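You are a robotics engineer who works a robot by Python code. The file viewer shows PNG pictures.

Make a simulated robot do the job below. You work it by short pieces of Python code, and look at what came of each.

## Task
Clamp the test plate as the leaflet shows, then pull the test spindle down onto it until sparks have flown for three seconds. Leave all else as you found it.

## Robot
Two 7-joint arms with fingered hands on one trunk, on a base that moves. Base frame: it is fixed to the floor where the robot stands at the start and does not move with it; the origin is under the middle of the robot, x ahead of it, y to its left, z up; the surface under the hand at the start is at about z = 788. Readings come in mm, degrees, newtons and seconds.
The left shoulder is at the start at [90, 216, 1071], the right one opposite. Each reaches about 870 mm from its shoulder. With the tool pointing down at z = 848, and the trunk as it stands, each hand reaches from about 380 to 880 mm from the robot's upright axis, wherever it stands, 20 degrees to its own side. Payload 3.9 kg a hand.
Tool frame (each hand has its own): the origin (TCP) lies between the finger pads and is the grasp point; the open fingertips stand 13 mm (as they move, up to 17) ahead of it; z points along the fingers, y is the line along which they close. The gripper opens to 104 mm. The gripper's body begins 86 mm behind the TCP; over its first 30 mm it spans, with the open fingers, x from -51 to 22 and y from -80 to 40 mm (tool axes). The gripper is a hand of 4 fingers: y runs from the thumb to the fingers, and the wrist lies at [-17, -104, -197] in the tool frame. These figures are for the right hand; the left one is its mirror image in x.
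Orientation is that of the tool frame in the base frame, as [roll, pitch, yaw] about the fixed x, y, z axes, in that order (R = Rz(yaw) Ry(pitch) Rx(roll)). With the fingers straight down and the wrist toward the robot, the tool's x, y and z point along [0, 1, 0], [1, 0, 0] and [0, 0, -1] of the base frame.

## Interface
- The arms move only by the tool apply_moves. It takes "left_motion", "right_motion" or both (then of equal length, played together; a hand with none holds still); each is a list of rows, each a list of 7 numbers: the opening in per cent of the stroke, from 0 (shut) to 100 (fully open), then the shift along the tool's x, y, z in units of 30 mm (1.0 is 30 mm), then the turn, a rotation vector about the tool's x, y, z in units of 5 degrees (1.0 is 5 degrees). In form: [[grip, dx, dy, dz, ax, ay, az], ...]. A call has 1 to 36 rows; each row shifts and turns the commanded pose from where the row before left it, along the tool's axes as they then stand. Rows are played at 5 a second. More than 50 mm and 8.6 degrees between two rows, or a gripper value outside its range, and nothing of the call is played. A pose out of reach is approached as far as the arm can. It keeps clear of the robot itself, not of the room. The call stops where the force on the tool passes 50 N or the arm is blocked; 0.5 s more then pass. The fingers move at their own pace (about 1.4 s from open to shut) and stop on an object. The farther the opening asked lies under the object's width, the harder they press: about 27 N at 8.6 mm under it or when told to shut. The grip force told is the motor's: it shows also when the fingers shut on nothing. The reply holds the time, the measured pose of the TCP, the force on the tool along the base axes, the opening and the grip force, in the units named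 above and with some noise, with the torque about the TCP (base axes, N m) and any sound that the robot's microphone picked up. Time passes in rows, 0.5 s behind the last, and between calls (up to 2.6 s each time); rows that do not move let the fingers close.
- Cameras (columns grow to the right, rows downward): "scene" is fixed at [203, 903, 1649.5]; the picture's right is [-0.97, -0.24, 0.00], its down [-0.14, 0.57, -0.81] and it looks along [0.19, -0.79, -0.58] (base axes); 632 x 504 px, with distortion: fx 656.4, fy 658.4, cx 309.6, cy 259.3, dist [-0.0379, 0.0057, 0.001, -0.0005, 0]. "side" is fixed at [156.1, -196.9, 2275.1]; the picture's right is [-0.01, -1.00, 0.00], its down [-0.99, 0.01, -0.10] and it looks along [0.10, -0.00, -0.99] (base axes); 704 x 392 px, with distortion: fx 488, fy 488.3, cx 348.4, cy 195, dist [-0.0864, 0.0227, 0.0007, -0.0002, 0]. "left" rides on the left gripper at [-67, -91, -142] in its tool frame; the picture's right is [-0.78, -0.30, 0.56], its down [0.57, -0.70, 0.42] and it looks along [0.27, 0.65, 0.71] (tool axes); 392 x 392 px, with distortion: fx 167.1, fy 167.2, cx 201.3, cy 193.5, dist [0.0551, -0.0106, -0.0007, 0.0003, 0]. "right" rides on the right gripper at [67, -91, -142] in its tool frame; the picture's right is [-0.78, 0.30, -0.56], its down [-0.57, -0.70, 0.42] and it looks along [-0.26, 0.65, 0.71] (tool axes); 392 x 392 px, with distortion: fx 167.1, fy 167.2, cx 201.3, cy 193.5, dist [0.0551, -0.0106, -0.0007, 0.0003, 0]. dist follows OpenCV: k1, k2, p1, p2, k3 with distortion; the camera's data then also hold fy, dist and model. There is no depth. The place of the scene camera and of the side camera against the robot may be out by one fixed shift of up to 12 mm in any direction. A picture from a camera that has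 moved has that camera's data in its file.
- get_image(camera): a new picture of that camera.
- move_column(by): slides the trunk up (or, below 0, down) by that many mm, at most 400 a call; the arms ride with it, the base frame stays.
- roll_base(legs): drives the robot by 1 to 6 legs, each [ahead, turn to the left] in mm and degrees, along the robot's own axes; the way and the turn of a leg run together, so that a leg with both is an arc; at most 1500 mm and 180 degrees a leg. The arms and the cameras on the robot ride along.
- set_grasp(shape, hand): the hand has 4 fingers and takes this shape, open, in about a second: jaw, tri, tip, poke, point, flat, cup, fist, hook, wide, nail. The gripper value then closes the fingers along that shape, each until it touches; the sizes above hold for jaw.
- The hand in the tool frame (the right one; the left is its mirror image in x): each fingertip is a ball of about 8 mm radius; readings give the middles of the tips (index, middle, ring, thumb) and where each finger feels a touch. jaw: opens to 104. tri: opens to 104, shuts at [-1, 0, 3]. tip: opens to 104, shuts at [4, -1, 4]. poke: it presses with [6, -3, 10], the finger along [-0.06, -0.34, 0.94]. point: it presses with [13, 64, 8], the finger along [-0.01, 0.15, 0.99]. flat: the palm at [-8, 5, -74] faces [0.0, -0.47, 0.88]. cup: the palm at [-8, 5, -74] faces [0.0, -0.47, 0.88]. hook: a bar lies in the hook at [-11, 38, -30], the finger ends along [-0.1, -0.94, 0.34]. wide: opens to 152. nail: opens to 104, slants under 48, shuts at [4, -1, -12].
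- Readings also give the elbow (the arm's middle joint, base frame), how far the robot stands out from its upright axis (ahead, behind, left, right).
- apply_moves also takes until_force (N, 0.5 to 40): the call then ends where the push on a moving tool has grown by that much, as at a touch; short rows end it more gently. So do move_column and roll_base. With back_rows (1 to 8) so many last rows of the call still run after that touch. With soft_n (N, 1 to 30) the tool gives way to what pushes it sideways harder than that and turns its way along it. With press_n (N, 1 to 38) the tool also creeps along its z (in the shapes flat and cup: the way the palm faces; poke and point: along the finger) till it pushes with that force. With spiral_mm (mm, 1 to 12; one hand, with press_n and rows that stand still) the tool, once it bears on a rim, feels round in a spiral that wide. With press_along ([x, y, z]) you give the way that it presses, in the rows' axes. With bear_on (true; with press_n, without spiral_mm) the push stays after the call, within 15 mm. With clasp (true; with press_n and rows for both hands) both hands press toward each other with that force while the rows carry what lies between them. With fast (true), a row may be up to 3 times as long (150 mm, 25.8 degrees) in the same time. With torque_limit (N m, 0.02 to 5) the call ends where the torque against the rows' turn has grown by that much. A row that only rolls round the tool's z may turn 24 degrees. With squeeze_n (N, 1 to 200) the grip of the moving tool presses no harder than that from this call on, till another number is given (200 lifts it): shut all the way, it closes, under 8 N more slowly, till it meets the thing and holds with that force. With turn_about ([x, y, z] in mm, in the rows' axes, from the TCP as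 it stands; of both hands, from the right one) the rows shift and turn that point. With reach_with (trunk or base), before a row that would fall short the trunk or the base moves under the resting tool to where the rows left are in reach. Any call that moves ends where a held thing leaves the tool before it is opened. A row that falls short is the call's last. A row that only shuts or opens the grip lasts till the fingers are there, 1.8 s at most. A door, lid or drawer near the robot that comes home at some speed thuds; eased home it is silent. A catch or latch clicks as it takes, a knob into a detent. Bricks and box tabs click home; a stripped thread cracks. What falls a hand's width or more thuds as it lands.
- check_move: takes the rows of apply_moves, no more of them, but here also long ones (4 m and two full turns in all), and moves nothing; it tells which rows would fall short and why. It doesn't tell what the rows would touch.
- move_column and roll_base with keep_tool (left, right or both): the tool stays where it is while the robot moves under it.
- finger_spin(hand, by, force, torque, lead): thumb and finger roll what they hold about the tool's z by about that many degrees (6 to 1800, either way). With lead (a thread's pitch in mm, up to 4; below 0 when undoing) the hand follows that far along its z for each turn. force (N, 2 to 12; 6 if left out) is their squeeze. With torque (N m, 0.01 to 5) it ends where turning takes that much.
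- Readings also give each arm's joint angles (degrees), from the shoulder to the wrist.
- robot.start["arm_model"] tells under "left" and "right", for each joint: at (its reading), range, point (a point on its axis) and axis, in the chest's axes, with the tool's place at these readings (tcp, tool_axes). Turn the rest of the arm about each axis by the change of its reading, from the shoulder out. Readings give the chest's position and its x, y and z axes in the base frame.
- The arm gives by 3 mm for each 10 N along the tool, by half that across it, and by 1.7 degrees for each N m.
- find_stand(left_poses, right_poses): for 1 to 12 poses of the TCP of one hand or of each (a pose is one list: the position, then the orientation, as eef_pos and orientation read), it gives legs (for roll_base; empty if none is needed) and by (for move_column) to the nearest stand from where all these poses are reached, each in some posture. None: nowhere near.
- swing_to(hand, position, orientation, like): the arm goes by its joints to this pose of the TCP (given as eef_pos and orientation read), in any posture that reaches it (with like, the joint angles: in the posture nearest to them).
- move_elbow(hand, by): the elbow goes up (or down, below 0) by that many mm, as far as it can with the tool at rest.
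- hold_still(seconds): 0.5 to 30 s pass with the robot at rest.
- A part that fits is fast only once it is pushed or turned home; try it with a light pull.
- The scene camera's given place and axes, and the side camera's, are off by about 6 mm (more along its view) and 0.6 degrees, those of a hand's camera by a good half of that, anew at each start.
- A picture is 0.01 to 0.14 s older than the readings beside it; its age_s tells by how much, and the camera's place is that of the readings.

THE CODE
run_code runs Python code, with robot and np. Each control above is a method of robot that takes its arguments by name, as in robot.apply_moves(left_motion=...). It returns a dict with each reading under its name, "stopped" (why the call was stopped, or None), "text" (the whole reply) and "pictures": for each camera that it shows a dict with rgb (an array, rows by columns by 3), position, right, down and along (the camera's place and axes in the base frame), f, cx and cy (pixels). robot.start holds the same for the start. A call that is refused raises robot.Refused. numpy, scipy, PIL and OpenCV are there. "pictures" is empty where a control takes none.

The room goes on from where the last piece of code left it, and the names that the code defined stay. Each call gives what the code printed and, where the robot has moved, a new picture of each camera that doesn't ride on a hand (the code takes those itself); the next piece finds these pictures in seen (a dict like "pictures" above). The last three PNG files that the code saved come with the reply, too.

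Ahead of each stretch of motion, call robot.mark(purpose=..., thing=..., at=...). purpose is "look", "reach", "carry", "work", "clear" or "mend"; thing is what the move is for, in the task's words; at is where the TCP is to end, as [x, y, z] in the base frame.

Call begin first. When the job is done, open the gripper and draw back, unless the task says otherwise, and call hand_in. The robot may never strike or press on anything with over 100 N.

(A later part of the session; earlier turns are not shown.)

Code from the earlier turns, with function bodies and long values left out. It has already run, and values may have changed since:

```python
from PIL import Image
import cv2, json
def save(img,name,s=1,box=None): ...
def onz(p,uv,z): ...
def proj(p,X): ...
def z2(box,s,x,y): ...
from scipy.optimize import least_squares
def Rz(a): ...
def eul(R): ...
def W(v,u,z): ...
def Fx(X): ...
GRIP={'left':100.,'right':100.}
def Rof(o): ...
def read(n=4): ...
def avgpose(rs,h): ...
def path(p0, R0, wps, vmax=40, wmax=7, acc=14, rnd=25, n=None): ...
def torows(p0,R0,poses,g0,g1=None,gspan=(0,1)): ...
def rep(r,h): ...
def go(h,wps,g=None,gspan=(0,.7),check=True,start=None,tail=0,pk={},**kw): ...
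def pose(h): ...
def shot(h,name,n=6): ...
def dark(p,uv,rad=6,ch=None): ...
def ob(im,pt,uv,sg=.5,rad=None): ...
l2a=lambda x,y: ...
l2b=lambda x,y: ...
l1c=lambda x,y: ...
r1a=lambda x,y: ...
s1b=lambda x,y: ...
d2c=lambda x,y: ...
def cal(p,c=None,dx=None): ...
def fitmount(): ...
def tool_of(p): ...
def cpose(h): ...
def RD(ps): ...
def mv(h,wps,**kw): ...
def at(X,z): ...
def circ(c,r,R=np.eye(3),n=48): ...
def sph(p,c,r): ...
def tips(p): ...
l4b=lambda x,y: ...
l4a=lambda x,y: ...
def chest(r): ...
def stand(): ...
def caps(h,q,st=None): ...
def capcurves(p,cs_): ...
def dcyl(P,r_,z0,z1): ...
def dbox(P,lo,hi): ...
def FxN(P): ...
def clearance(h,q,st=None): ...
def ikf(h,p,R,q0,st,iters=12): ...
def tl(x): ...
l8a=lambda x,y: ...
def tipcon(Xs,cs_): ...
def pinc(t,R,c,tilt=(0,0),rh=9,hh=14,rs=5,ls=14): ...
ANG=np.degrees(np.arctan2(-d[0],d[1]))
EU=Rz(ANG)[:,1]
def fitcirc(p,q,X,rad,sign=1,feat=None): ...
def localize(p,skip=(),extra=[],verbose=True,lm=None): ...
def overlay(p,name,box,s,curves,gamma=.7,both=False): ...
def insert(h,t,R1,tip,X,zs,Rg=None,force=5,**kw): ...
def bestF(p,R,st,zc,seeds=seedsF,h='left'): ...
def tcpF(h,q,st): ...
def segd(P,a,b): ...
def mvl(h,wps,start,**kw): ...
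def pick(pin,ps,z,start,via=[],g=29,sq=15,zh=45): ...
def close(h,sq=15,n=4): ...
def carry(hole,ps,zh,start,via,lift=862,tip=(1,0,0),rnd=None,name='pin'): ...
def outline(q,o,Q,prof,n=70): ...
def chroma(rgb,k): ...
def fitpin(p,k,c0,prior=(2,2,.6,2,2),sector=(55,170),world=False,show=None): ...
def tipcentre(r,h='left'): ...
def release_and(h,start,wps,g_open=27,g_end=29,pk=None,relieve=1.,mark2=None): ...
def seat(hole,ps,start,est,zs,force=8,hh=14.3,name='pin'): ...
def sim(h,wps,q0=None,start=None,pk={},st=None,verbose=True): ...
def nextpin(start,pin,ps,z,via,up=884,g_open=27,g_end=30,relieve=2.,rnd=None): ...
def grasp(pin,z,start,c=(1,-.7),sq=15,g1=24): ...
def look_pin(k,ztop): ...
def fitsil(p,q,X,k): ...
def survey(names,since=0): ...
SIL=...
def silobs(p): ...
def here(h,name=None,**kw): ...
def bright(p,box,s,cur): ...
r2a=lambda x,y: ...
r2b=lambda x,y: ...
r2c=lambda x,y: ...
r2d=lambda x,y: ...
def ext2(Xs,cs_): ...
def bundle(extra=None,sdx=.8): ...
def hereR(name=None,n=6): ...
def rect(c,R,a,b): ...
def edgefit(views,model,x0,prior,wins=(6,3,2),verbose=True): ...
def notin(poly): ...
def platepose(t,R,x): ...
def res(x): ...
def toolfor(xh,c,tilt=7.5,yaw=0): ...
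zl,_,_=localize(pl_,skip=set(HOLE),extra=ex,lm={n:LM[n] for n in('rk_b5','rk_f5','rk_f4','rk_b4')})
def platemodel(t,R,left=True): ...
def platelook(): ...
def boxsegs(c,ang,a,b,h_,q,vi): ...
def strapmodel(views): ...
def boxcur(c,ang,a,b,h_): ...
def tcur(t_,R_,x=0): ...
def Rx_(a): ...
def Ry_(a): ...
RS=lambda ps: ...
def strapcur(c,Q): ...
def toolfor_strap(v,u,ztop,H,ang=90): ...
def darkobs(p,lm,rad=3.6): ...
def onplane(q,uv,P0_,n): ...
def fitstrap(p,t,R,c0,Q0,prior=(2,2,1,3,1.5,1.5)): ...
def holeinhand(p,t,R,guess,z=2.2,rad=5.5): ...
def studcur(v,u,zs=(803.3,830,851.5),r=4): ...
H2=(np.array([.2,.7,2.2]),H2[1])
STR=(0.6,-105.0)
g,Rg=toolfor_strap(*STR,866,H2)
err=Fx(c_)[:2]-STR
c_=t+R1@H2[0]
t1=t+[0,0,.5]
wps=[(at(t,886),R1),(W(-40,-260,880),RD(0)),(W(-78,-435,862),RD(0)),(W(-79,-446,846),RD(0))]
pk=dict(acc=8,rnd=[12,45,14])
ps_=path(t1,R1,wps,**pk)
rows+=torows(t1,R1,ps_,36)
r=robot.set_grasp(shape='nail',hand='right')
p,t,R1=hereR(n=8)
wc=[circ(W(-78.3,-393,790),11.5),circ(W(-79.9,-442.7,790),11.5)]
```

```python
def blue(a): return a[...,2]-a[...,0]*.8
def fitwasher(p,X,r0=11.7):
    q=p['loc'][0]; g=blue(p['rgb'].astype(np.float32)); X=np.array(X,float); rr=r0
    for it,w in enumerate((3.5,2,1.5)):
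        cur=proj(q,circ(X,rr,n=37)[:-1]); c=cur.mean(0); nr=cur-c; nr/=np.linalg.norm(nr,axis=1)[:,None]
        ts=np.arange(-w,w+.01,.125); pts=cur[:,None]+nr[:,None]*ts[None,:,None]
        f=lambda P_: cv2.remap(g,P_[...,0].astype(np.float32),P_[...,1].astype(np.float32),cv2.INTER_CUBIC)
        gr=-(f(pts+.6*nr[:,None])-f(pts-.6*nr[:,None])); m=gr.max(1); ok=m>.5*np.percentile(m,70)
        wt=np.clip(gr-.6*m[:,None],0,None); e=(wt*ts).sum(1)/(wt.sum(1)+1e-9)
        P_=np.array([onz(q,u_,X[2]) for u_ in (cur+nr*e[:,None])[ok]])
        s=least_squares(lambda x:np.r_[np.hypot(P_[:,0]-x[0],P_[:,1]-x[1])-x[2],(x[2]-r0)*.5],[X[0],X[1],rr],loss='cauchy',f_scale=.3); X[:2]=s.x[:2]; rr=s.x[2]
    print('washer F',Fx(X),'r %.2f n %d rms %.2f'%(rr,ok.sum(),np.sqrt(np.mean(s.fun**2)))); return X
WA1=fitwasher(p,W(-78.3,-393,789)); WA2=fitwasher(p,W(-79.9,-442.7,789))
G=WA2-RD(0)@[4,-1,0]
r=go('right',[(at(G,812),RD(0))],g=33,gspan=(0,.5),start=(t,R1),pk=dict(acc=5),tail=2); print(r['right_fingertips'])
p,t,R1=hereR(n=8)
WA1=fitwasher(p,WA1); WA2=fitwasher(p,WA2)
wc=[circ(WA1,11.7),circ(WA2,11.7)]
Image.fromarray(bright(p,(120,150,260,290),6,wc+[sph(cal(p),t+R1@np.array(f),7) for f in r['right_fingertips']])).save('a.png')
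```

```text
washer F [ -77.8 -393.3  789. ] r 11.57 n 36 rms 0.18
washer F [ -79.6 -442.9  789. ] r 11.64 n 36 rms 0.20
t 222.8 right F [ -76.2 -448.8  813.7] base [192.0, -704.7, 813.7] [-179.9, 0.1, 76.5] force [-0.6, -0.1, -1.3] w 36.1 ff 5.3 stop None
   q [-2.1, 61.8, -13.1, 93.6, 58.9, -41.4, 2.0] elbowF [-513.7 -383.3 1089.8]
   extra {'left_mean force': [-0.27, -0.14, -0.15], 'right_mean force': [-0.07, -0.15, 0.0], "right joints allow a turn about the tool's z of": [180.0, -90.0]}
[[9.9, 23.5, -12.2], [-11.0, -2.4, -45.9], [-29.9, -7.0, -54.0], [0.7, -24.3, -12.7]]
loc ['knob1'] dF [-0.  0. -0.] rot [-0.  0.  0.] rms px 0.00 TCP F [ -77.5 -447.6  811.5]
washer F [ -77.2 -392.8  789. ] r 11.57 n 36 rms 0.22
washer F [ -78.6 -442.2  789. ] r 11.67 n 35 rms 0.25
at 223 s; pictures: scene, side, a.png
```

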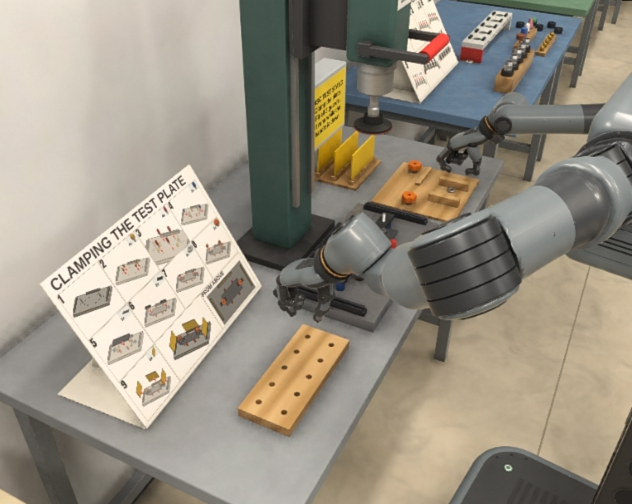

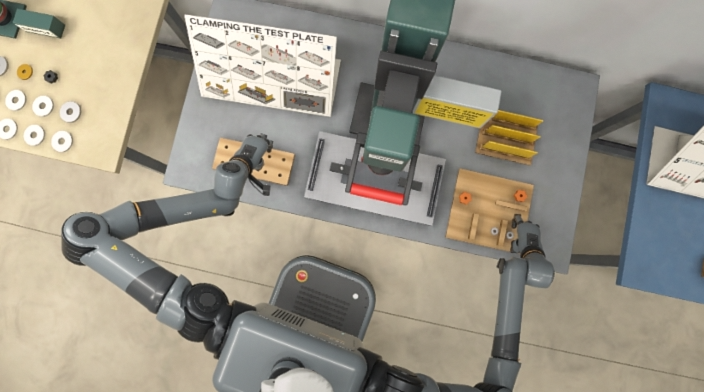

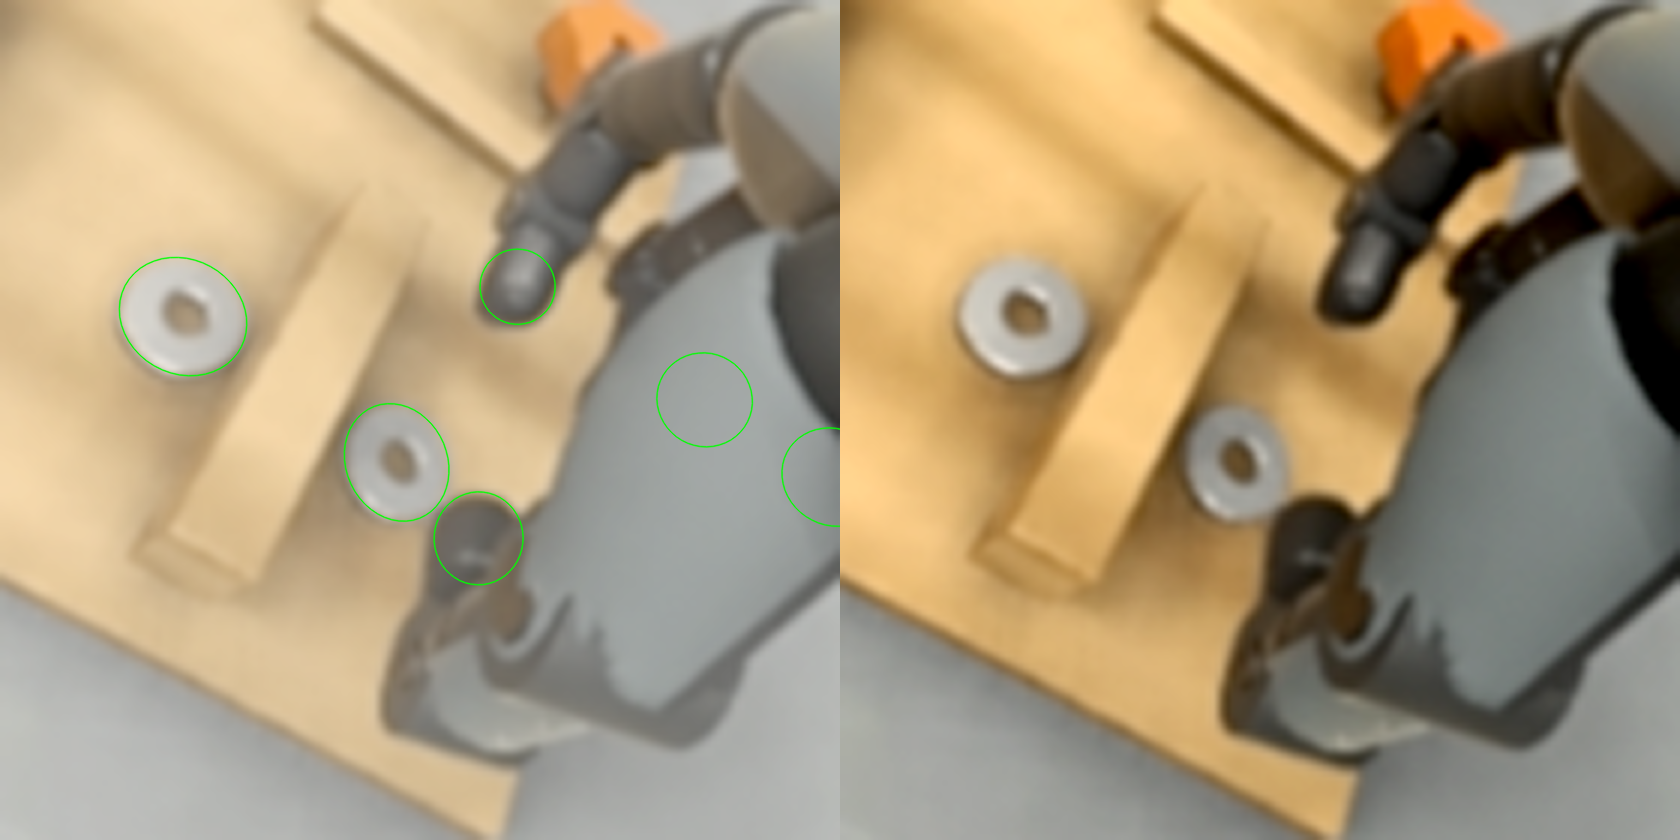

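```python
PIN=np.array([4.9,-.4,0])
G=WA2-RD(0)@PIN
r=robot.apply_moves(right_motion=torows(t,R1,[(at(G,z),RD(0)) for z in (806,798,793,791.5)],33)); rep(r,'right'); print(r['right_fingertips'])
p,t,R1=hereR(n=8)
WA1=fitwasher(p,WA1); WA2=fitwasher(p,WA2); print('washer in tool',R1.T@(WA2-t))
wc=[circ(WA1,11.7),circ(WA2,11.7)]
Image.fromarray(bright(p,(130,160,250,280),7,wc+[sph(p['loc'][0],t+R1@np.array(f),7) for f in r['right_fingertips']])).save('a.png')
```

```text
t 224.1 right F [ -78.2 -446.3  792.7] base [190.7, -701.8, 792.7] [179.7, -0.1, 76.6] force [1.0, 0.8, 0.3] w 33.1 ff 0.0 stop None
   q [-1.5, 59.8, -14.6, 91.1, 58.3, -39.2, 0.6] elbowF [-512.8 -378.6 1081.2]
   extra {"right joints allow a turn about the tool's z of": [170.0, -80.0]}
[[9.0, 24.0, -11.0], [-11.1, -3.2, -44.7], [-29.9, -7.0, -54.0], [0.5, -25.8, -13.0]]
loc ['knob1', 'knob2'] dF [ 0.3 -0.1  0.3] rot [-0.01 -0.02  0.01] rms px 0.03 TCP F [ -78.3 -446.4  792.3]
washer F [ -77.4 -393.3  789. ] r 11.71 n 36 rms 0.24
washer F [ -78.9 -443.3  789. ] r 11.80 n 32 rms 0.27
washer in tool [ 3.1 -0.6  3.3]
at 224 s; pictures: scene, side, a.png
```

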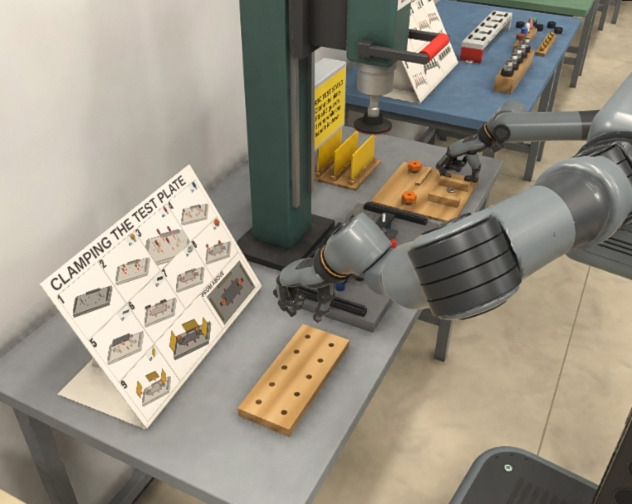

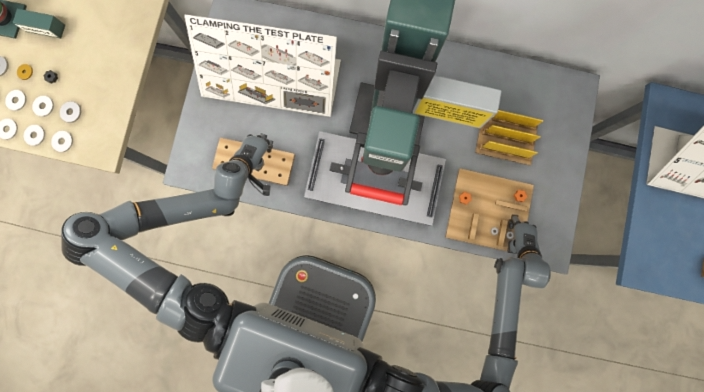

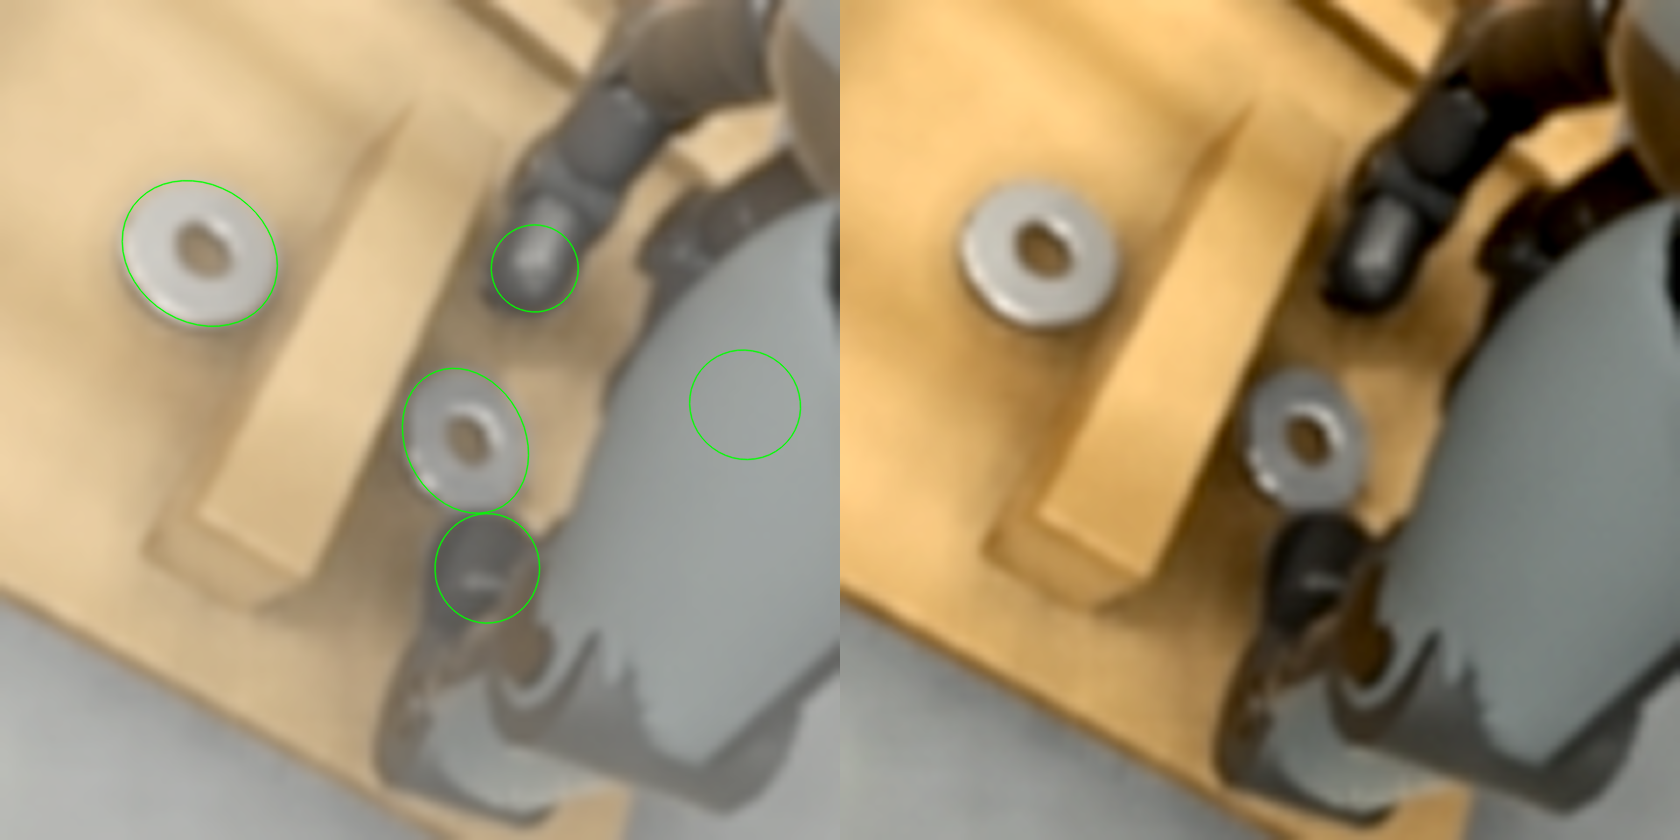

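```python
rows=[[33,-1.5/30,0,2/30,0,0,0]]+[[33,0,0,0,0,0,0]]*6
r=robot.apply_moves(right_motion=rows,press_n=3); rep(r,'right'); print(r['right_fingertips'])
p,t,R1=hereR(n=8)
WA2=fitwasher(p,WA2); print('washer in tool',R1.T@(WA2-t))
wc=[circ(WA1,11.7),circ(WA2,11.7)]
Image.fromarray(bright(p,(130,160,250,280),7,wc+[sph(p['loc'][0],t+R1@np.array(f),7) for f in r['right_fingertips']])).save('a.png')
```

```text
t 225.7 right F [ -76.7 -449.   782.4] base [191.5, -704.7, 782.4] [179.6, -0.1, 76.5] force [-0.6, -0.3, 3.2] w 33.5 ff 0.1 stop None
   q [-0.8, 58.8, -15.4, 89.4, 58.4, -38.4, -0.6] elbowF [-507.9 -378.  1080.5]
   extra {'left_mean force': [0.1, 0.09, -0.3], 'right_mean force': [-0.09, 0.05, 0.49], 'right_touch': [[12.7, 18.3, -3.8], None, None, [5.0, -20.2, -4.8]], "right joints allow a turn about the tool's z of": [170.0, -80.0]}
[[8.8, 23.2, -11.8], [-11.1, -3.2, -44.7], [-29.9, -7.0, -54.0], [0.5, -25.8, -13.0]]
loc ['knob1', 'knob2'] dF [0.7 0.5 0.2] rot [-0.06 -0.01  0.04] rms px 0.06 TCP F [ -77.6 -447.6  782.7]
washer F [ -78.6 -442.8  789. ] r 11.92 n 36 rms 0.33
washer in tool [ 4.9 -1.  -6.3]
at 226 s; pictures: scene, side, a.png
```

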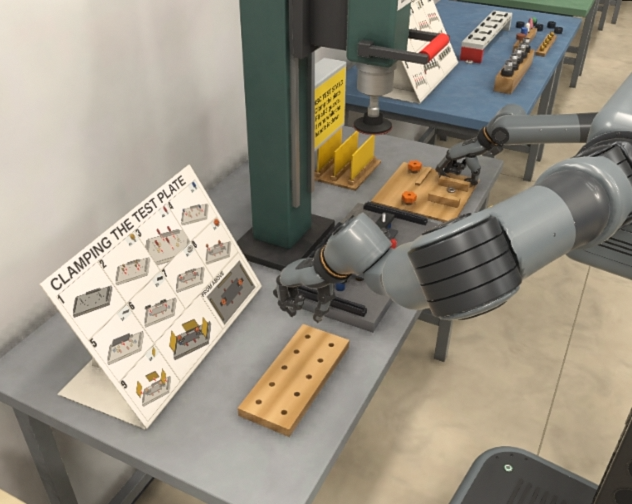

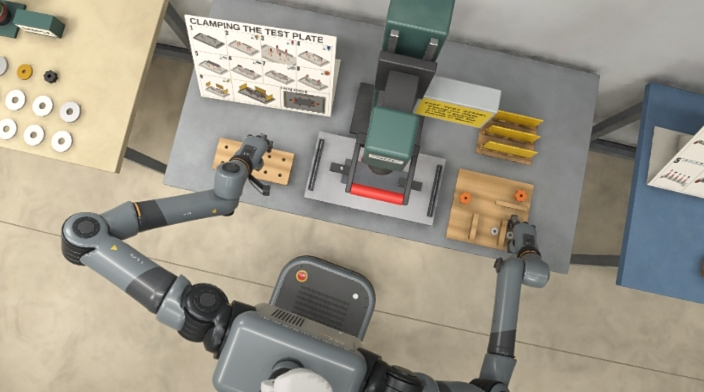

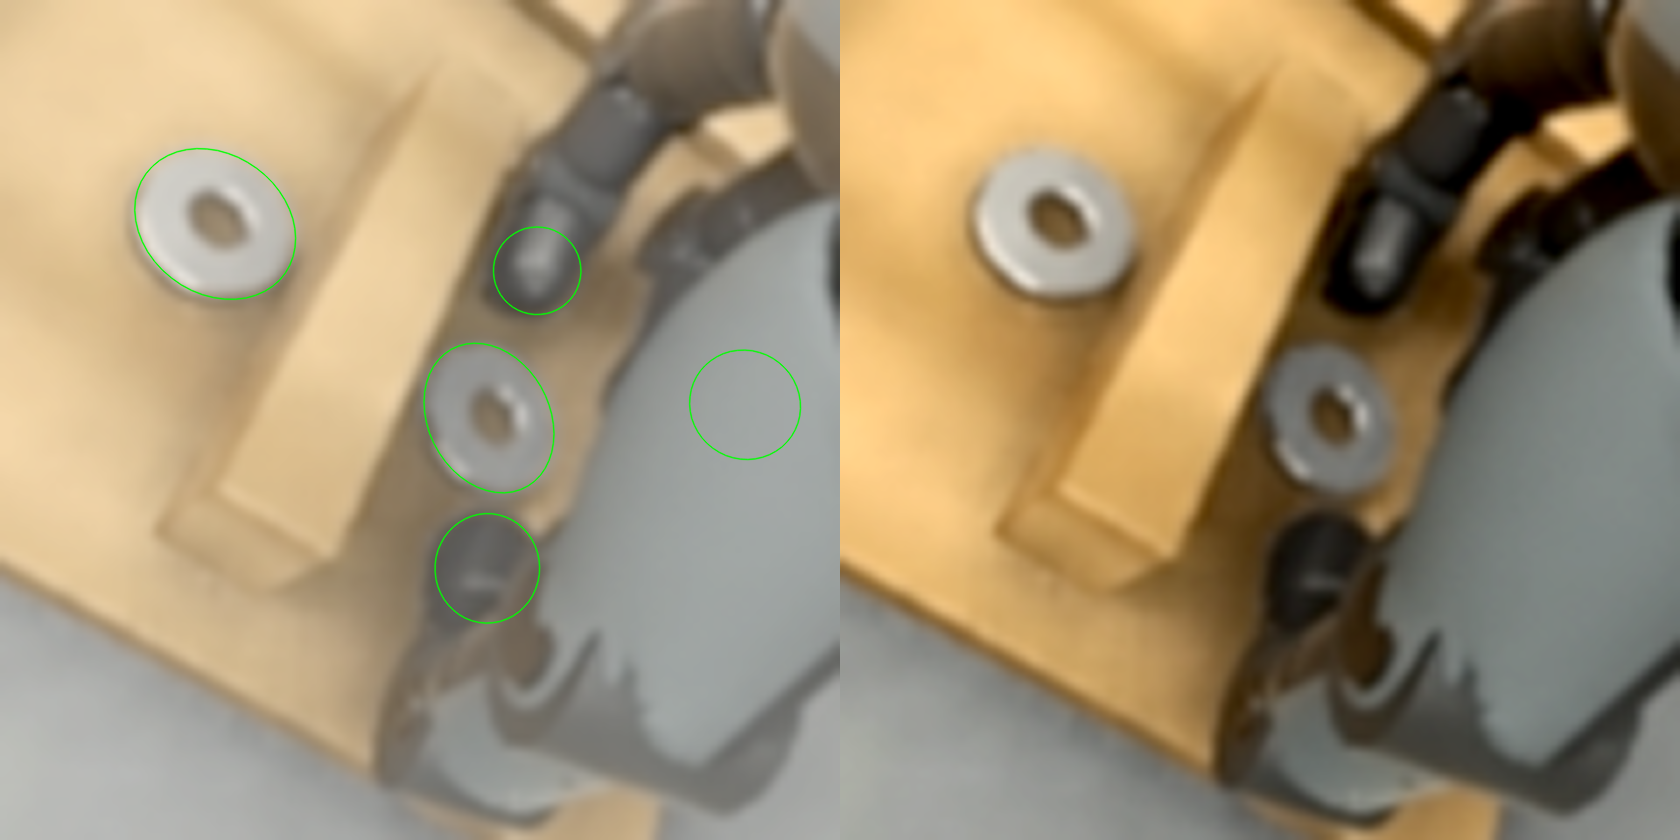

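```python
r=robot.apply_moves(right_motion=[[0,0,0,0,0,0,0]]*3,press_n=3,squeeze_n=5); GRIP['right']=0; rep(r,'right'); print(r['right_fingertips'])
p,t,R1=hereR(n=8)
X=fitwasher(p,WA2); print('washer in tool',R1.T@(X-t))
Image.fromarray(bright(p,(160,180,240,260),10,[circ(X,11.7)]+[sph(p['loc'][0],t+R1@np.array(f),7) for f in r['right_fingertips']])).save('a.png')
```

```text
t 226.8 right F [ -76.7 -448.7  782.4] base [191.6, -704.4, 782.4] [179.7, -0.1, 76.4] force [0.2, -0.2, 1.5] w 18.4 ff 4.8 stop None
   q [-0.8, 58.9, -15.4, 89.4, 58.4, -38.4, -0.5] elbowF [-507.9 -378.  1080.5]
   extra {'left_mean force': [0.19, -0.14, -0.29], 'right_mean force': [-0.47, 0.25, 2.61], 'right_touch': [[7.8, 9.8, -7.4], None, None, [3.9, -14.8, -7.5]], "right joints allow a turn about the tool's z of": [170.0, -80.0]}
[[8.0, 13.7, -12.5], [-11.1, -4.2, -46.9], [-29.9, -7.0, -54.0], [-0.7, -20.8, -13.6]]
loc ['knob1', 'knob2'] dF [0.5 0.5 0.2] rot [-0.06 -0.01  0.05] rms px 0.06 TCP F [ -77.7 -447.2  782.9]
washer F [ -79.9 -443.1  789. ] r 11.96 n 24 rms 0.32
washer in tool [ 4.2 -2.2 -6.1]
at 227 s; pictures: scene, side, a.png
```

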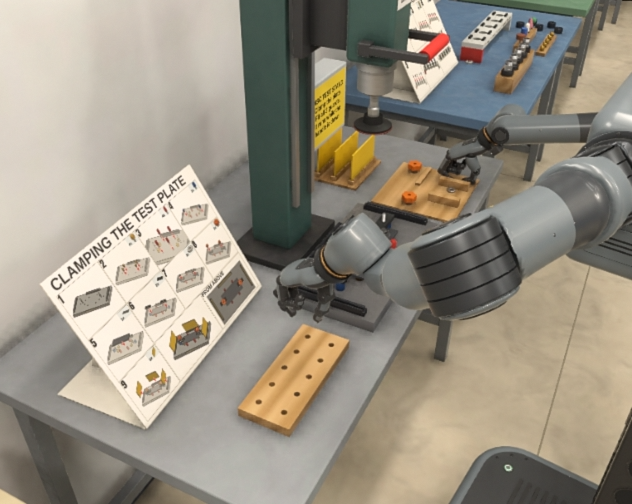

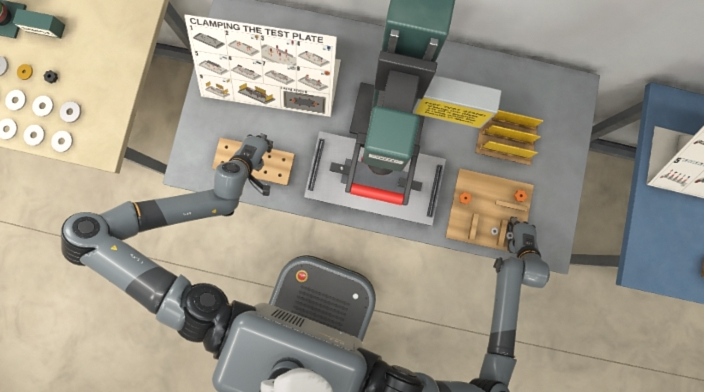

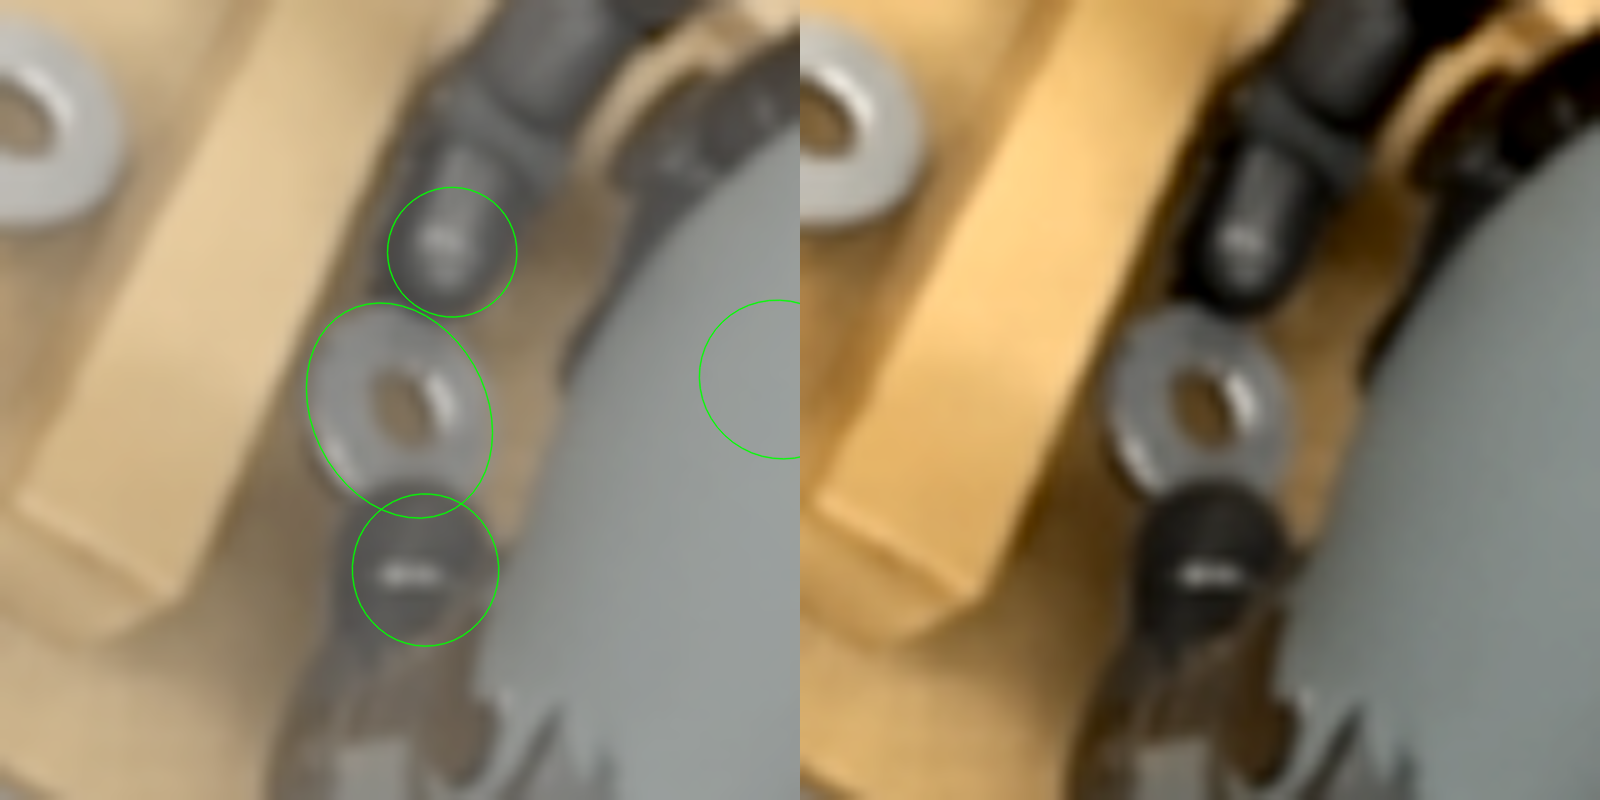

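```python
pw0=p; Xw0=R1.T@(X-t)
robot.mark(purpose='carry',thing='first washer',at=list(map(float,W(2,101,829))))
r=robot.apply_moves(right_motion=torows(t,R1,[(t+[0,0,z],R1) for z in (4,12,20,28,34)],0)); rep(r,'right'); print(r['right_fingertips'])
p,t,R1=hereR(n=8)
X=fitwasher(p,t+R1@Xw0); print('washer in tool',R1.T@(X-t))
Image.fromarray(bright(p,(160,180,240,260),10,[circ(t+R1@Xw0,11.7)]+[sph(p['loc'][0],t+R1@np.array(f),7) for f in r['right_fingertips']])).save('a.png')
```

```text
t 228.2 right F [ -78.4 -447.   815.5] base [190.3, -702.4, 815.5] [179.7, -0.1, 76.3] force [-0.4, 0.6, -0.1] w 16.2 ff 5.3 stop None
   q [-2.7, 62.0, -12.5, 94.3, 59.2, -41.2, 2.0] elbowF [-515.9 -384.8 1094. ]
   extra {'right_touch': [[5.0, 9.3, -5.8], None, None, [3.5, -14.2, -6.8]], "right joints allow a turn about the tool's z of": [180.0, -90.0]}
[[7.8, 14.0, -10.5], [-10.5, -3.3, -55.2], [-30.4, -5.1, -62.6], [-0.7, -18.6, -13.3]]
loc ['knob1', 'knob2'] dF [-0.6  0.4  0.6] rot [-0.01 -0.04  0.04] rms px 0.08 TCP F [ -78.3 -447.1  815.3]
washer F [ -81.6 -442.4  821.4] r 11.73 n 23 rms 0.23
washer in tool [ 4.7 -3.3 -6.1]
at 228 s; pictures: scene, side, a.png
```

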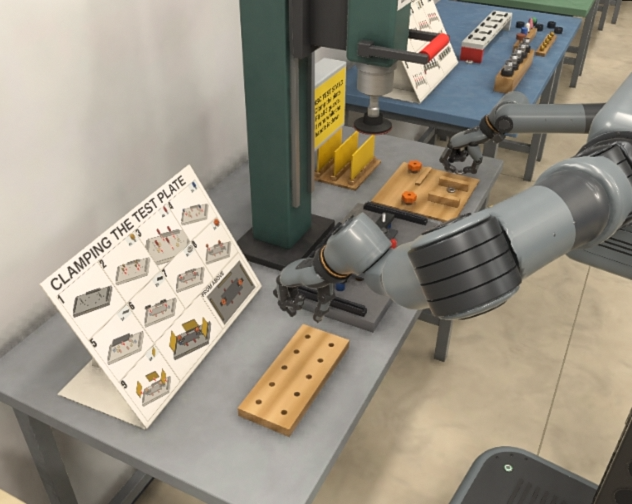

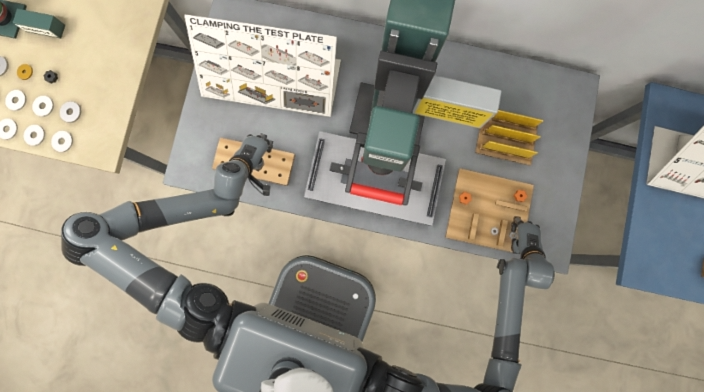

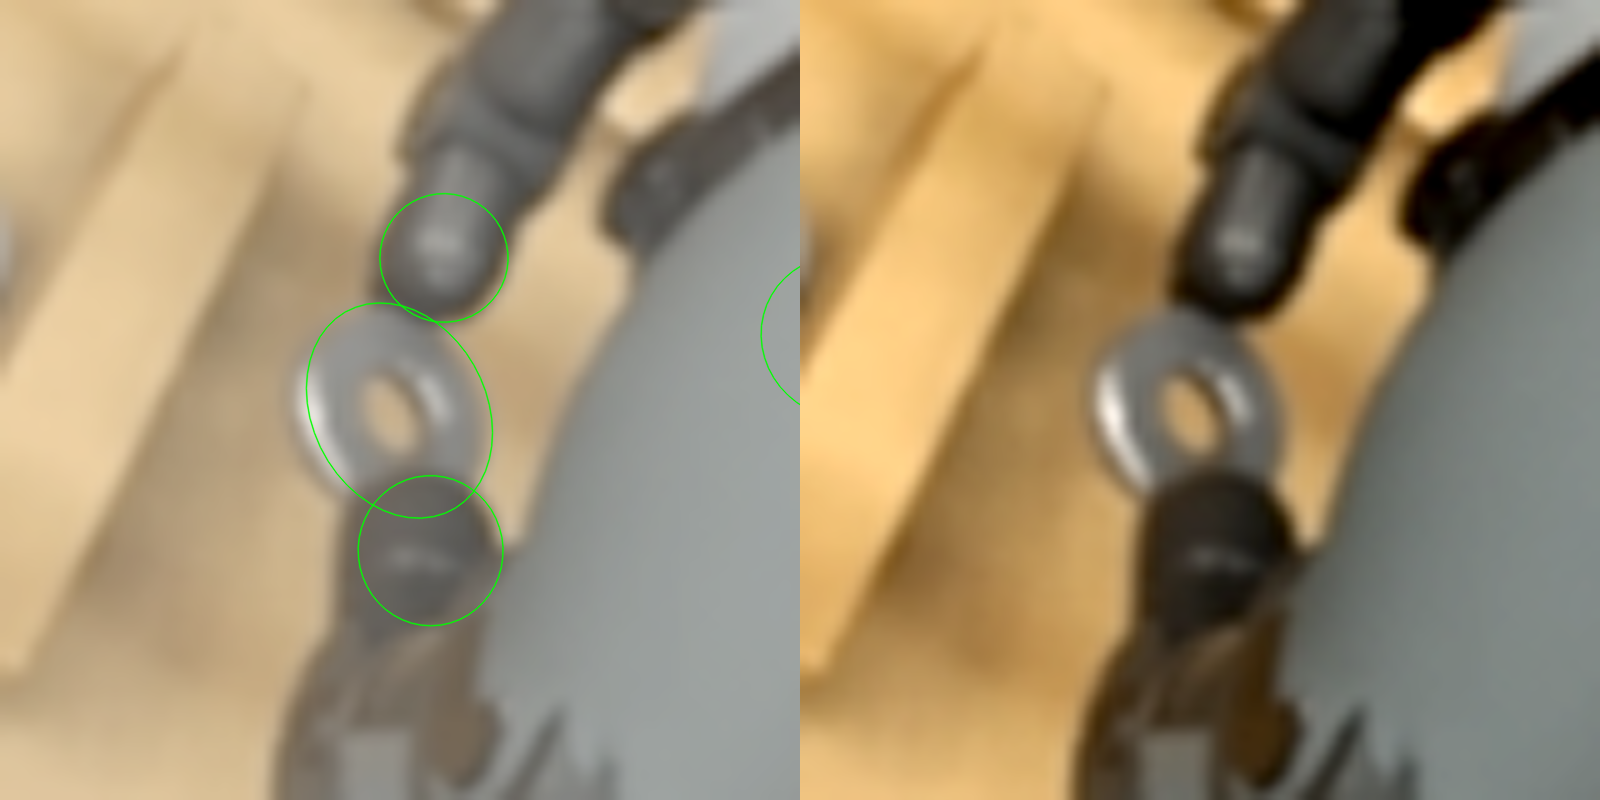

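```python
Xw=np.array([4.6,-2.6,-5.8]); STL=(0.4,105.3)
Rg=RD(0); g=W(*STL,863.5)-Rg@Xw
wps=[(W(-72,-420,852),Rg),(W(-35,-220,872),Rg),(W(-10,20,868),Rg),(at(g,865)-6*EU,Rg),(g,Rg)]
pk=dict(acc=7,vmax=38,rnd=[25,45,45,6])
sim('right',wps,start=(t,R1),pk=pk)
r=go('right',wps,start=(t,R1),pk=pk); print(r['right_fingertips'])
SIL.pop('heelL',None)
p,t,R1=hereR(n=8)
c_=t+R1@Xw; print('washer',Fx(c_))
def washcur(c,Q=np.eye(3),th=3): return [circ(c+Q[:,2]*k*th/2,11.7,Q) for k in(-1,1)]+[circ(c+Q[:,2]*th/2,4.4,Q)]
sL=strapcur(W(*STL,833.3),Rz(ANG+90))[:1]
Image.fromarray(bright(p,(160,180,240,260),10,washcur(c_)+studcur(*STL,zs=(833.3,851.5))+sL)).save('a.png')
lp=shot('left','lq2',8); lp['loc']=(zl,None,None)
Image.fromarray(bright(lp,(322,45,392,150),9,washcur(c_)+studcur(*STL,zs=(833.3,851.5))+sL)).save('b.png'); save(lp,'c.png',5,(270,0,392,170))
```

```text
clear (35, 'disc') at [ -5.2  47.1 866.9] end (54, 'disc') ikerr 0.0 min|q6| 42 maxdq 6 margin 27 [ 30.6  10.6 -56.3  93.4  -0.1 -79.2  59.1]
t 233.0 right F [  1.1 100.3 859. ] base [395.4, -188.8, 859.0] [-179.8, -0.2, 76.8] force [-0.1, 0.6, 0.1] w 16.2 ff 5.0 stop None
   q [32.4, 12.6, -58.2, 94.1, 2.4, -79.0, 61.2] elbowF [-329.6 -179.1 1003. ]
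   extra {'right_touch': [[4.7, 9.2, -4.7], None, None, [4.6, -13.9, -5.2]], "right joints allow a turn about the tool's z of": [50.0, -150.0]}
[[7.8, 14.0, -10.5], [-10.5, -3.3, -55.2], [-30.4, -5.1, -62.6], [-0.7, -18.6, -13.3]]
loc ['s_pinLf', 's_pinRf'] dF [ 0.4  0.8 -1. ] rot [ 0.06 -0.04  0.28] rms px 0.33 TCP F [  2.1 100.6 856.4]
washer [ -0.5 105.2 862.2]
at 233 s; pictures: scene, side, a.png, b.png, c.png
```

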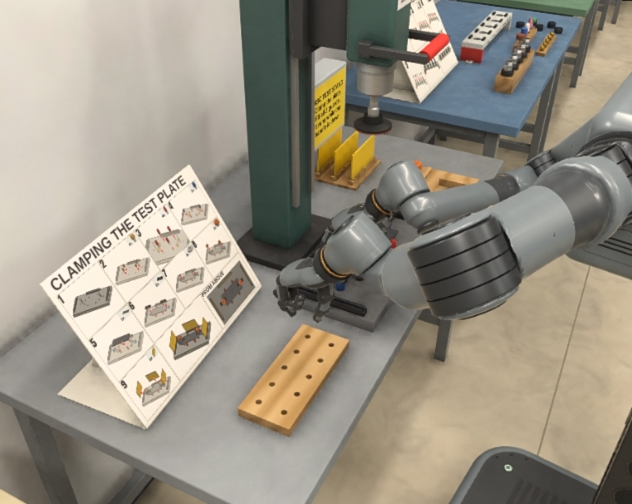

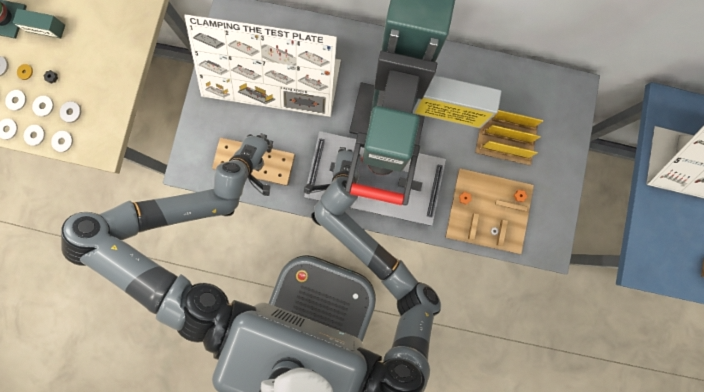

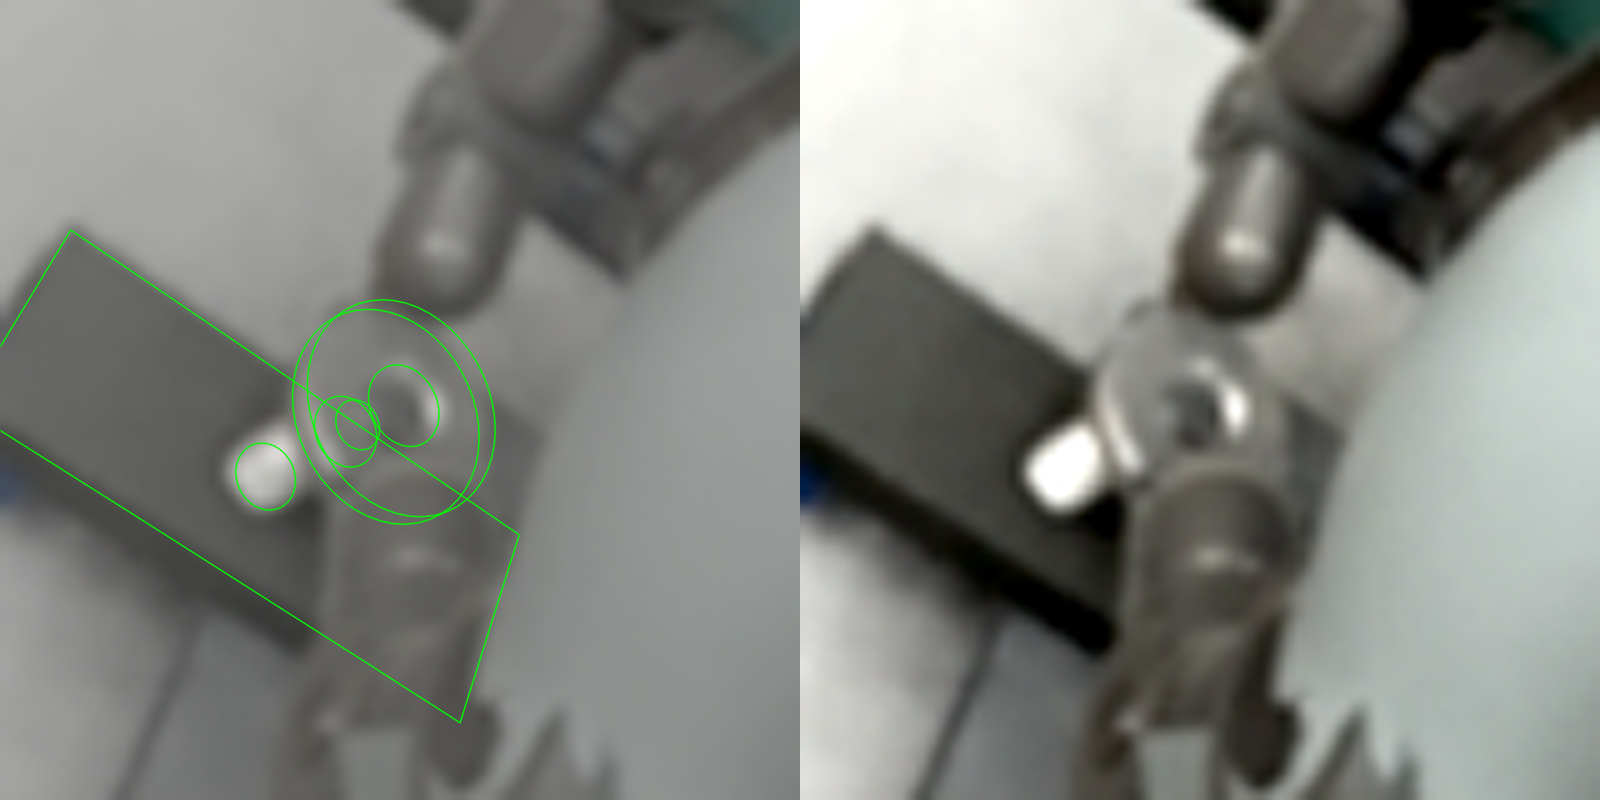

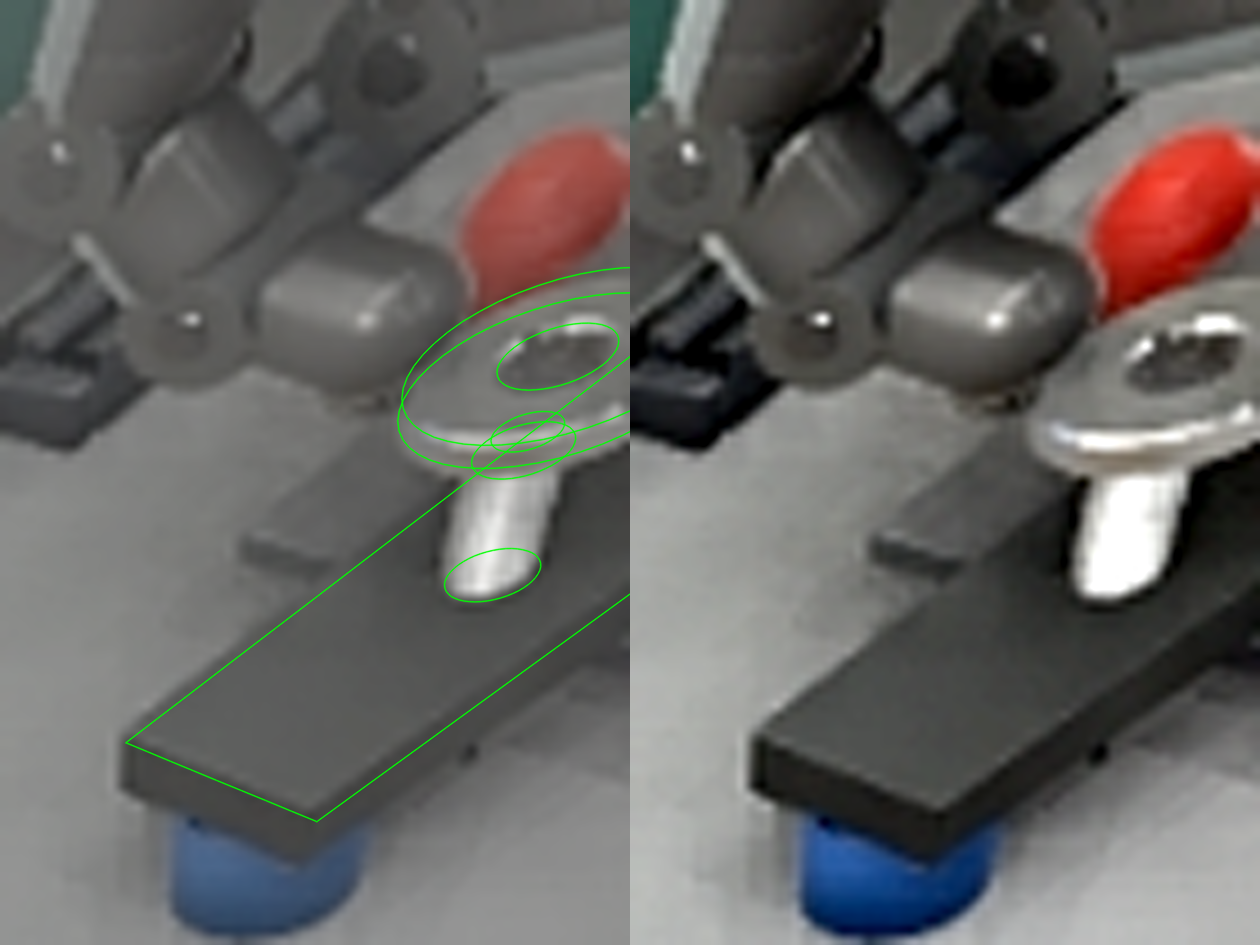

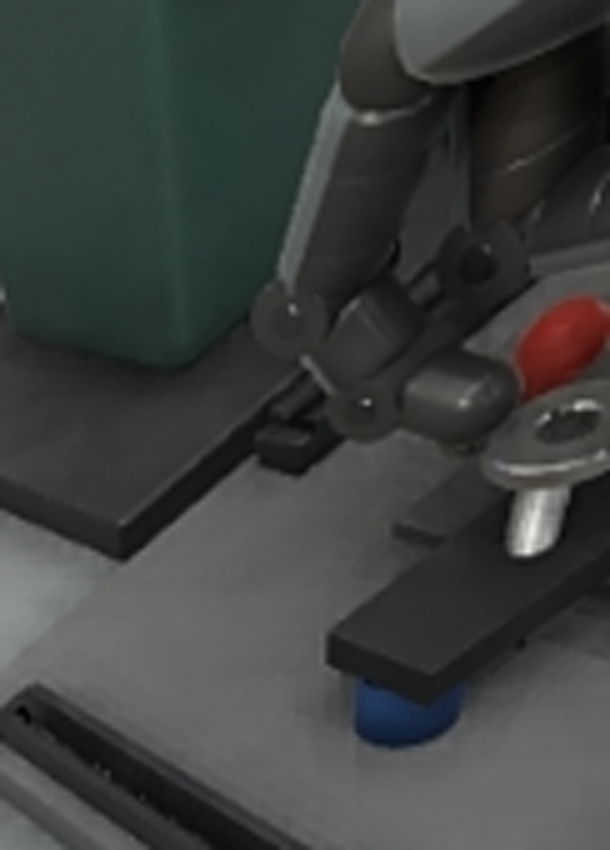

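```python
for nm,xy,xo in [('midPIP',(478,265),-3),('midPIPlow',(470,305),-3),('idxPIP',(288,318),17),('idxDIP',(362,405),16)]:
    X=onplane(zl,z2((270,0,392,170),5,*xy),t+R1@[xo,0,0],R1[:,0]); print(nm,(R1.T@(X-t)).round(1))
Xw=np.array([4.6,-2.7,-5.8])
g=W(*STL,858)-Rg@Xw
r=robot.apply_moves(right_motion=torows(t,R1,[(at(g,g[2]+2),Rg),(g,Rg)],0)); rep(r,'right')
p,t,R1=hereR(n=8); c_=t+R1@Xw; print('washer',Fx(c_))
lp=shot('left','lq2',8); lp['loc']=(zl,None,None)
Image.fromarray(bright(lp,(342,65,392,125),14,washcur(c_,th=4)+studcur(*STL,zs=(833.3,851.5))+sL)).save('b.png')
Image.fromarray(bright(p,(175,195,225,245),14,washcur(c_,th=4)+studcur(*STL,zs=(833.3,851.5))+sL)).save('a.png')
```

```text
midPIP [ -3.   25.2 -29.1]
midPIPlow [ -3.   25.6 -21.1]
idxPIP [ 17.   46.5 -32.8]
idxDIP [ 16.   29.3 -14.8]
t 233.7 right F [  2.6 100.3 853.5] base [396.9, -189.1, 853.5] [-179.9, 0.3, 76.3] force [0.1, 0.4, -0.2] w 16.2 ff 5.5 stop None
   q [32.4, 12.3, -58.6, 93.2, 1.5, -78.8, 61.7] elbowF [-329.  -174.8  999.7]
   extra {'right_touch': [[5.5, 8.0, -4.5], None, None, [4.4, -14.5, -5.2]], "right joints allow a turn about the tool's z of": [50.0, -150.0]}
loc ['s_pinLf', 's_pinRf'] dF [ 1.3  0.3 -0.5] rot [ 0.02 -0.03  0.33] rms px 0.30 TCP F [  2.7 100.2 851.6]
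washer [ -0.  104.8 857.4]
at 234 s; pictures: scene, side, b.png, a.png
```

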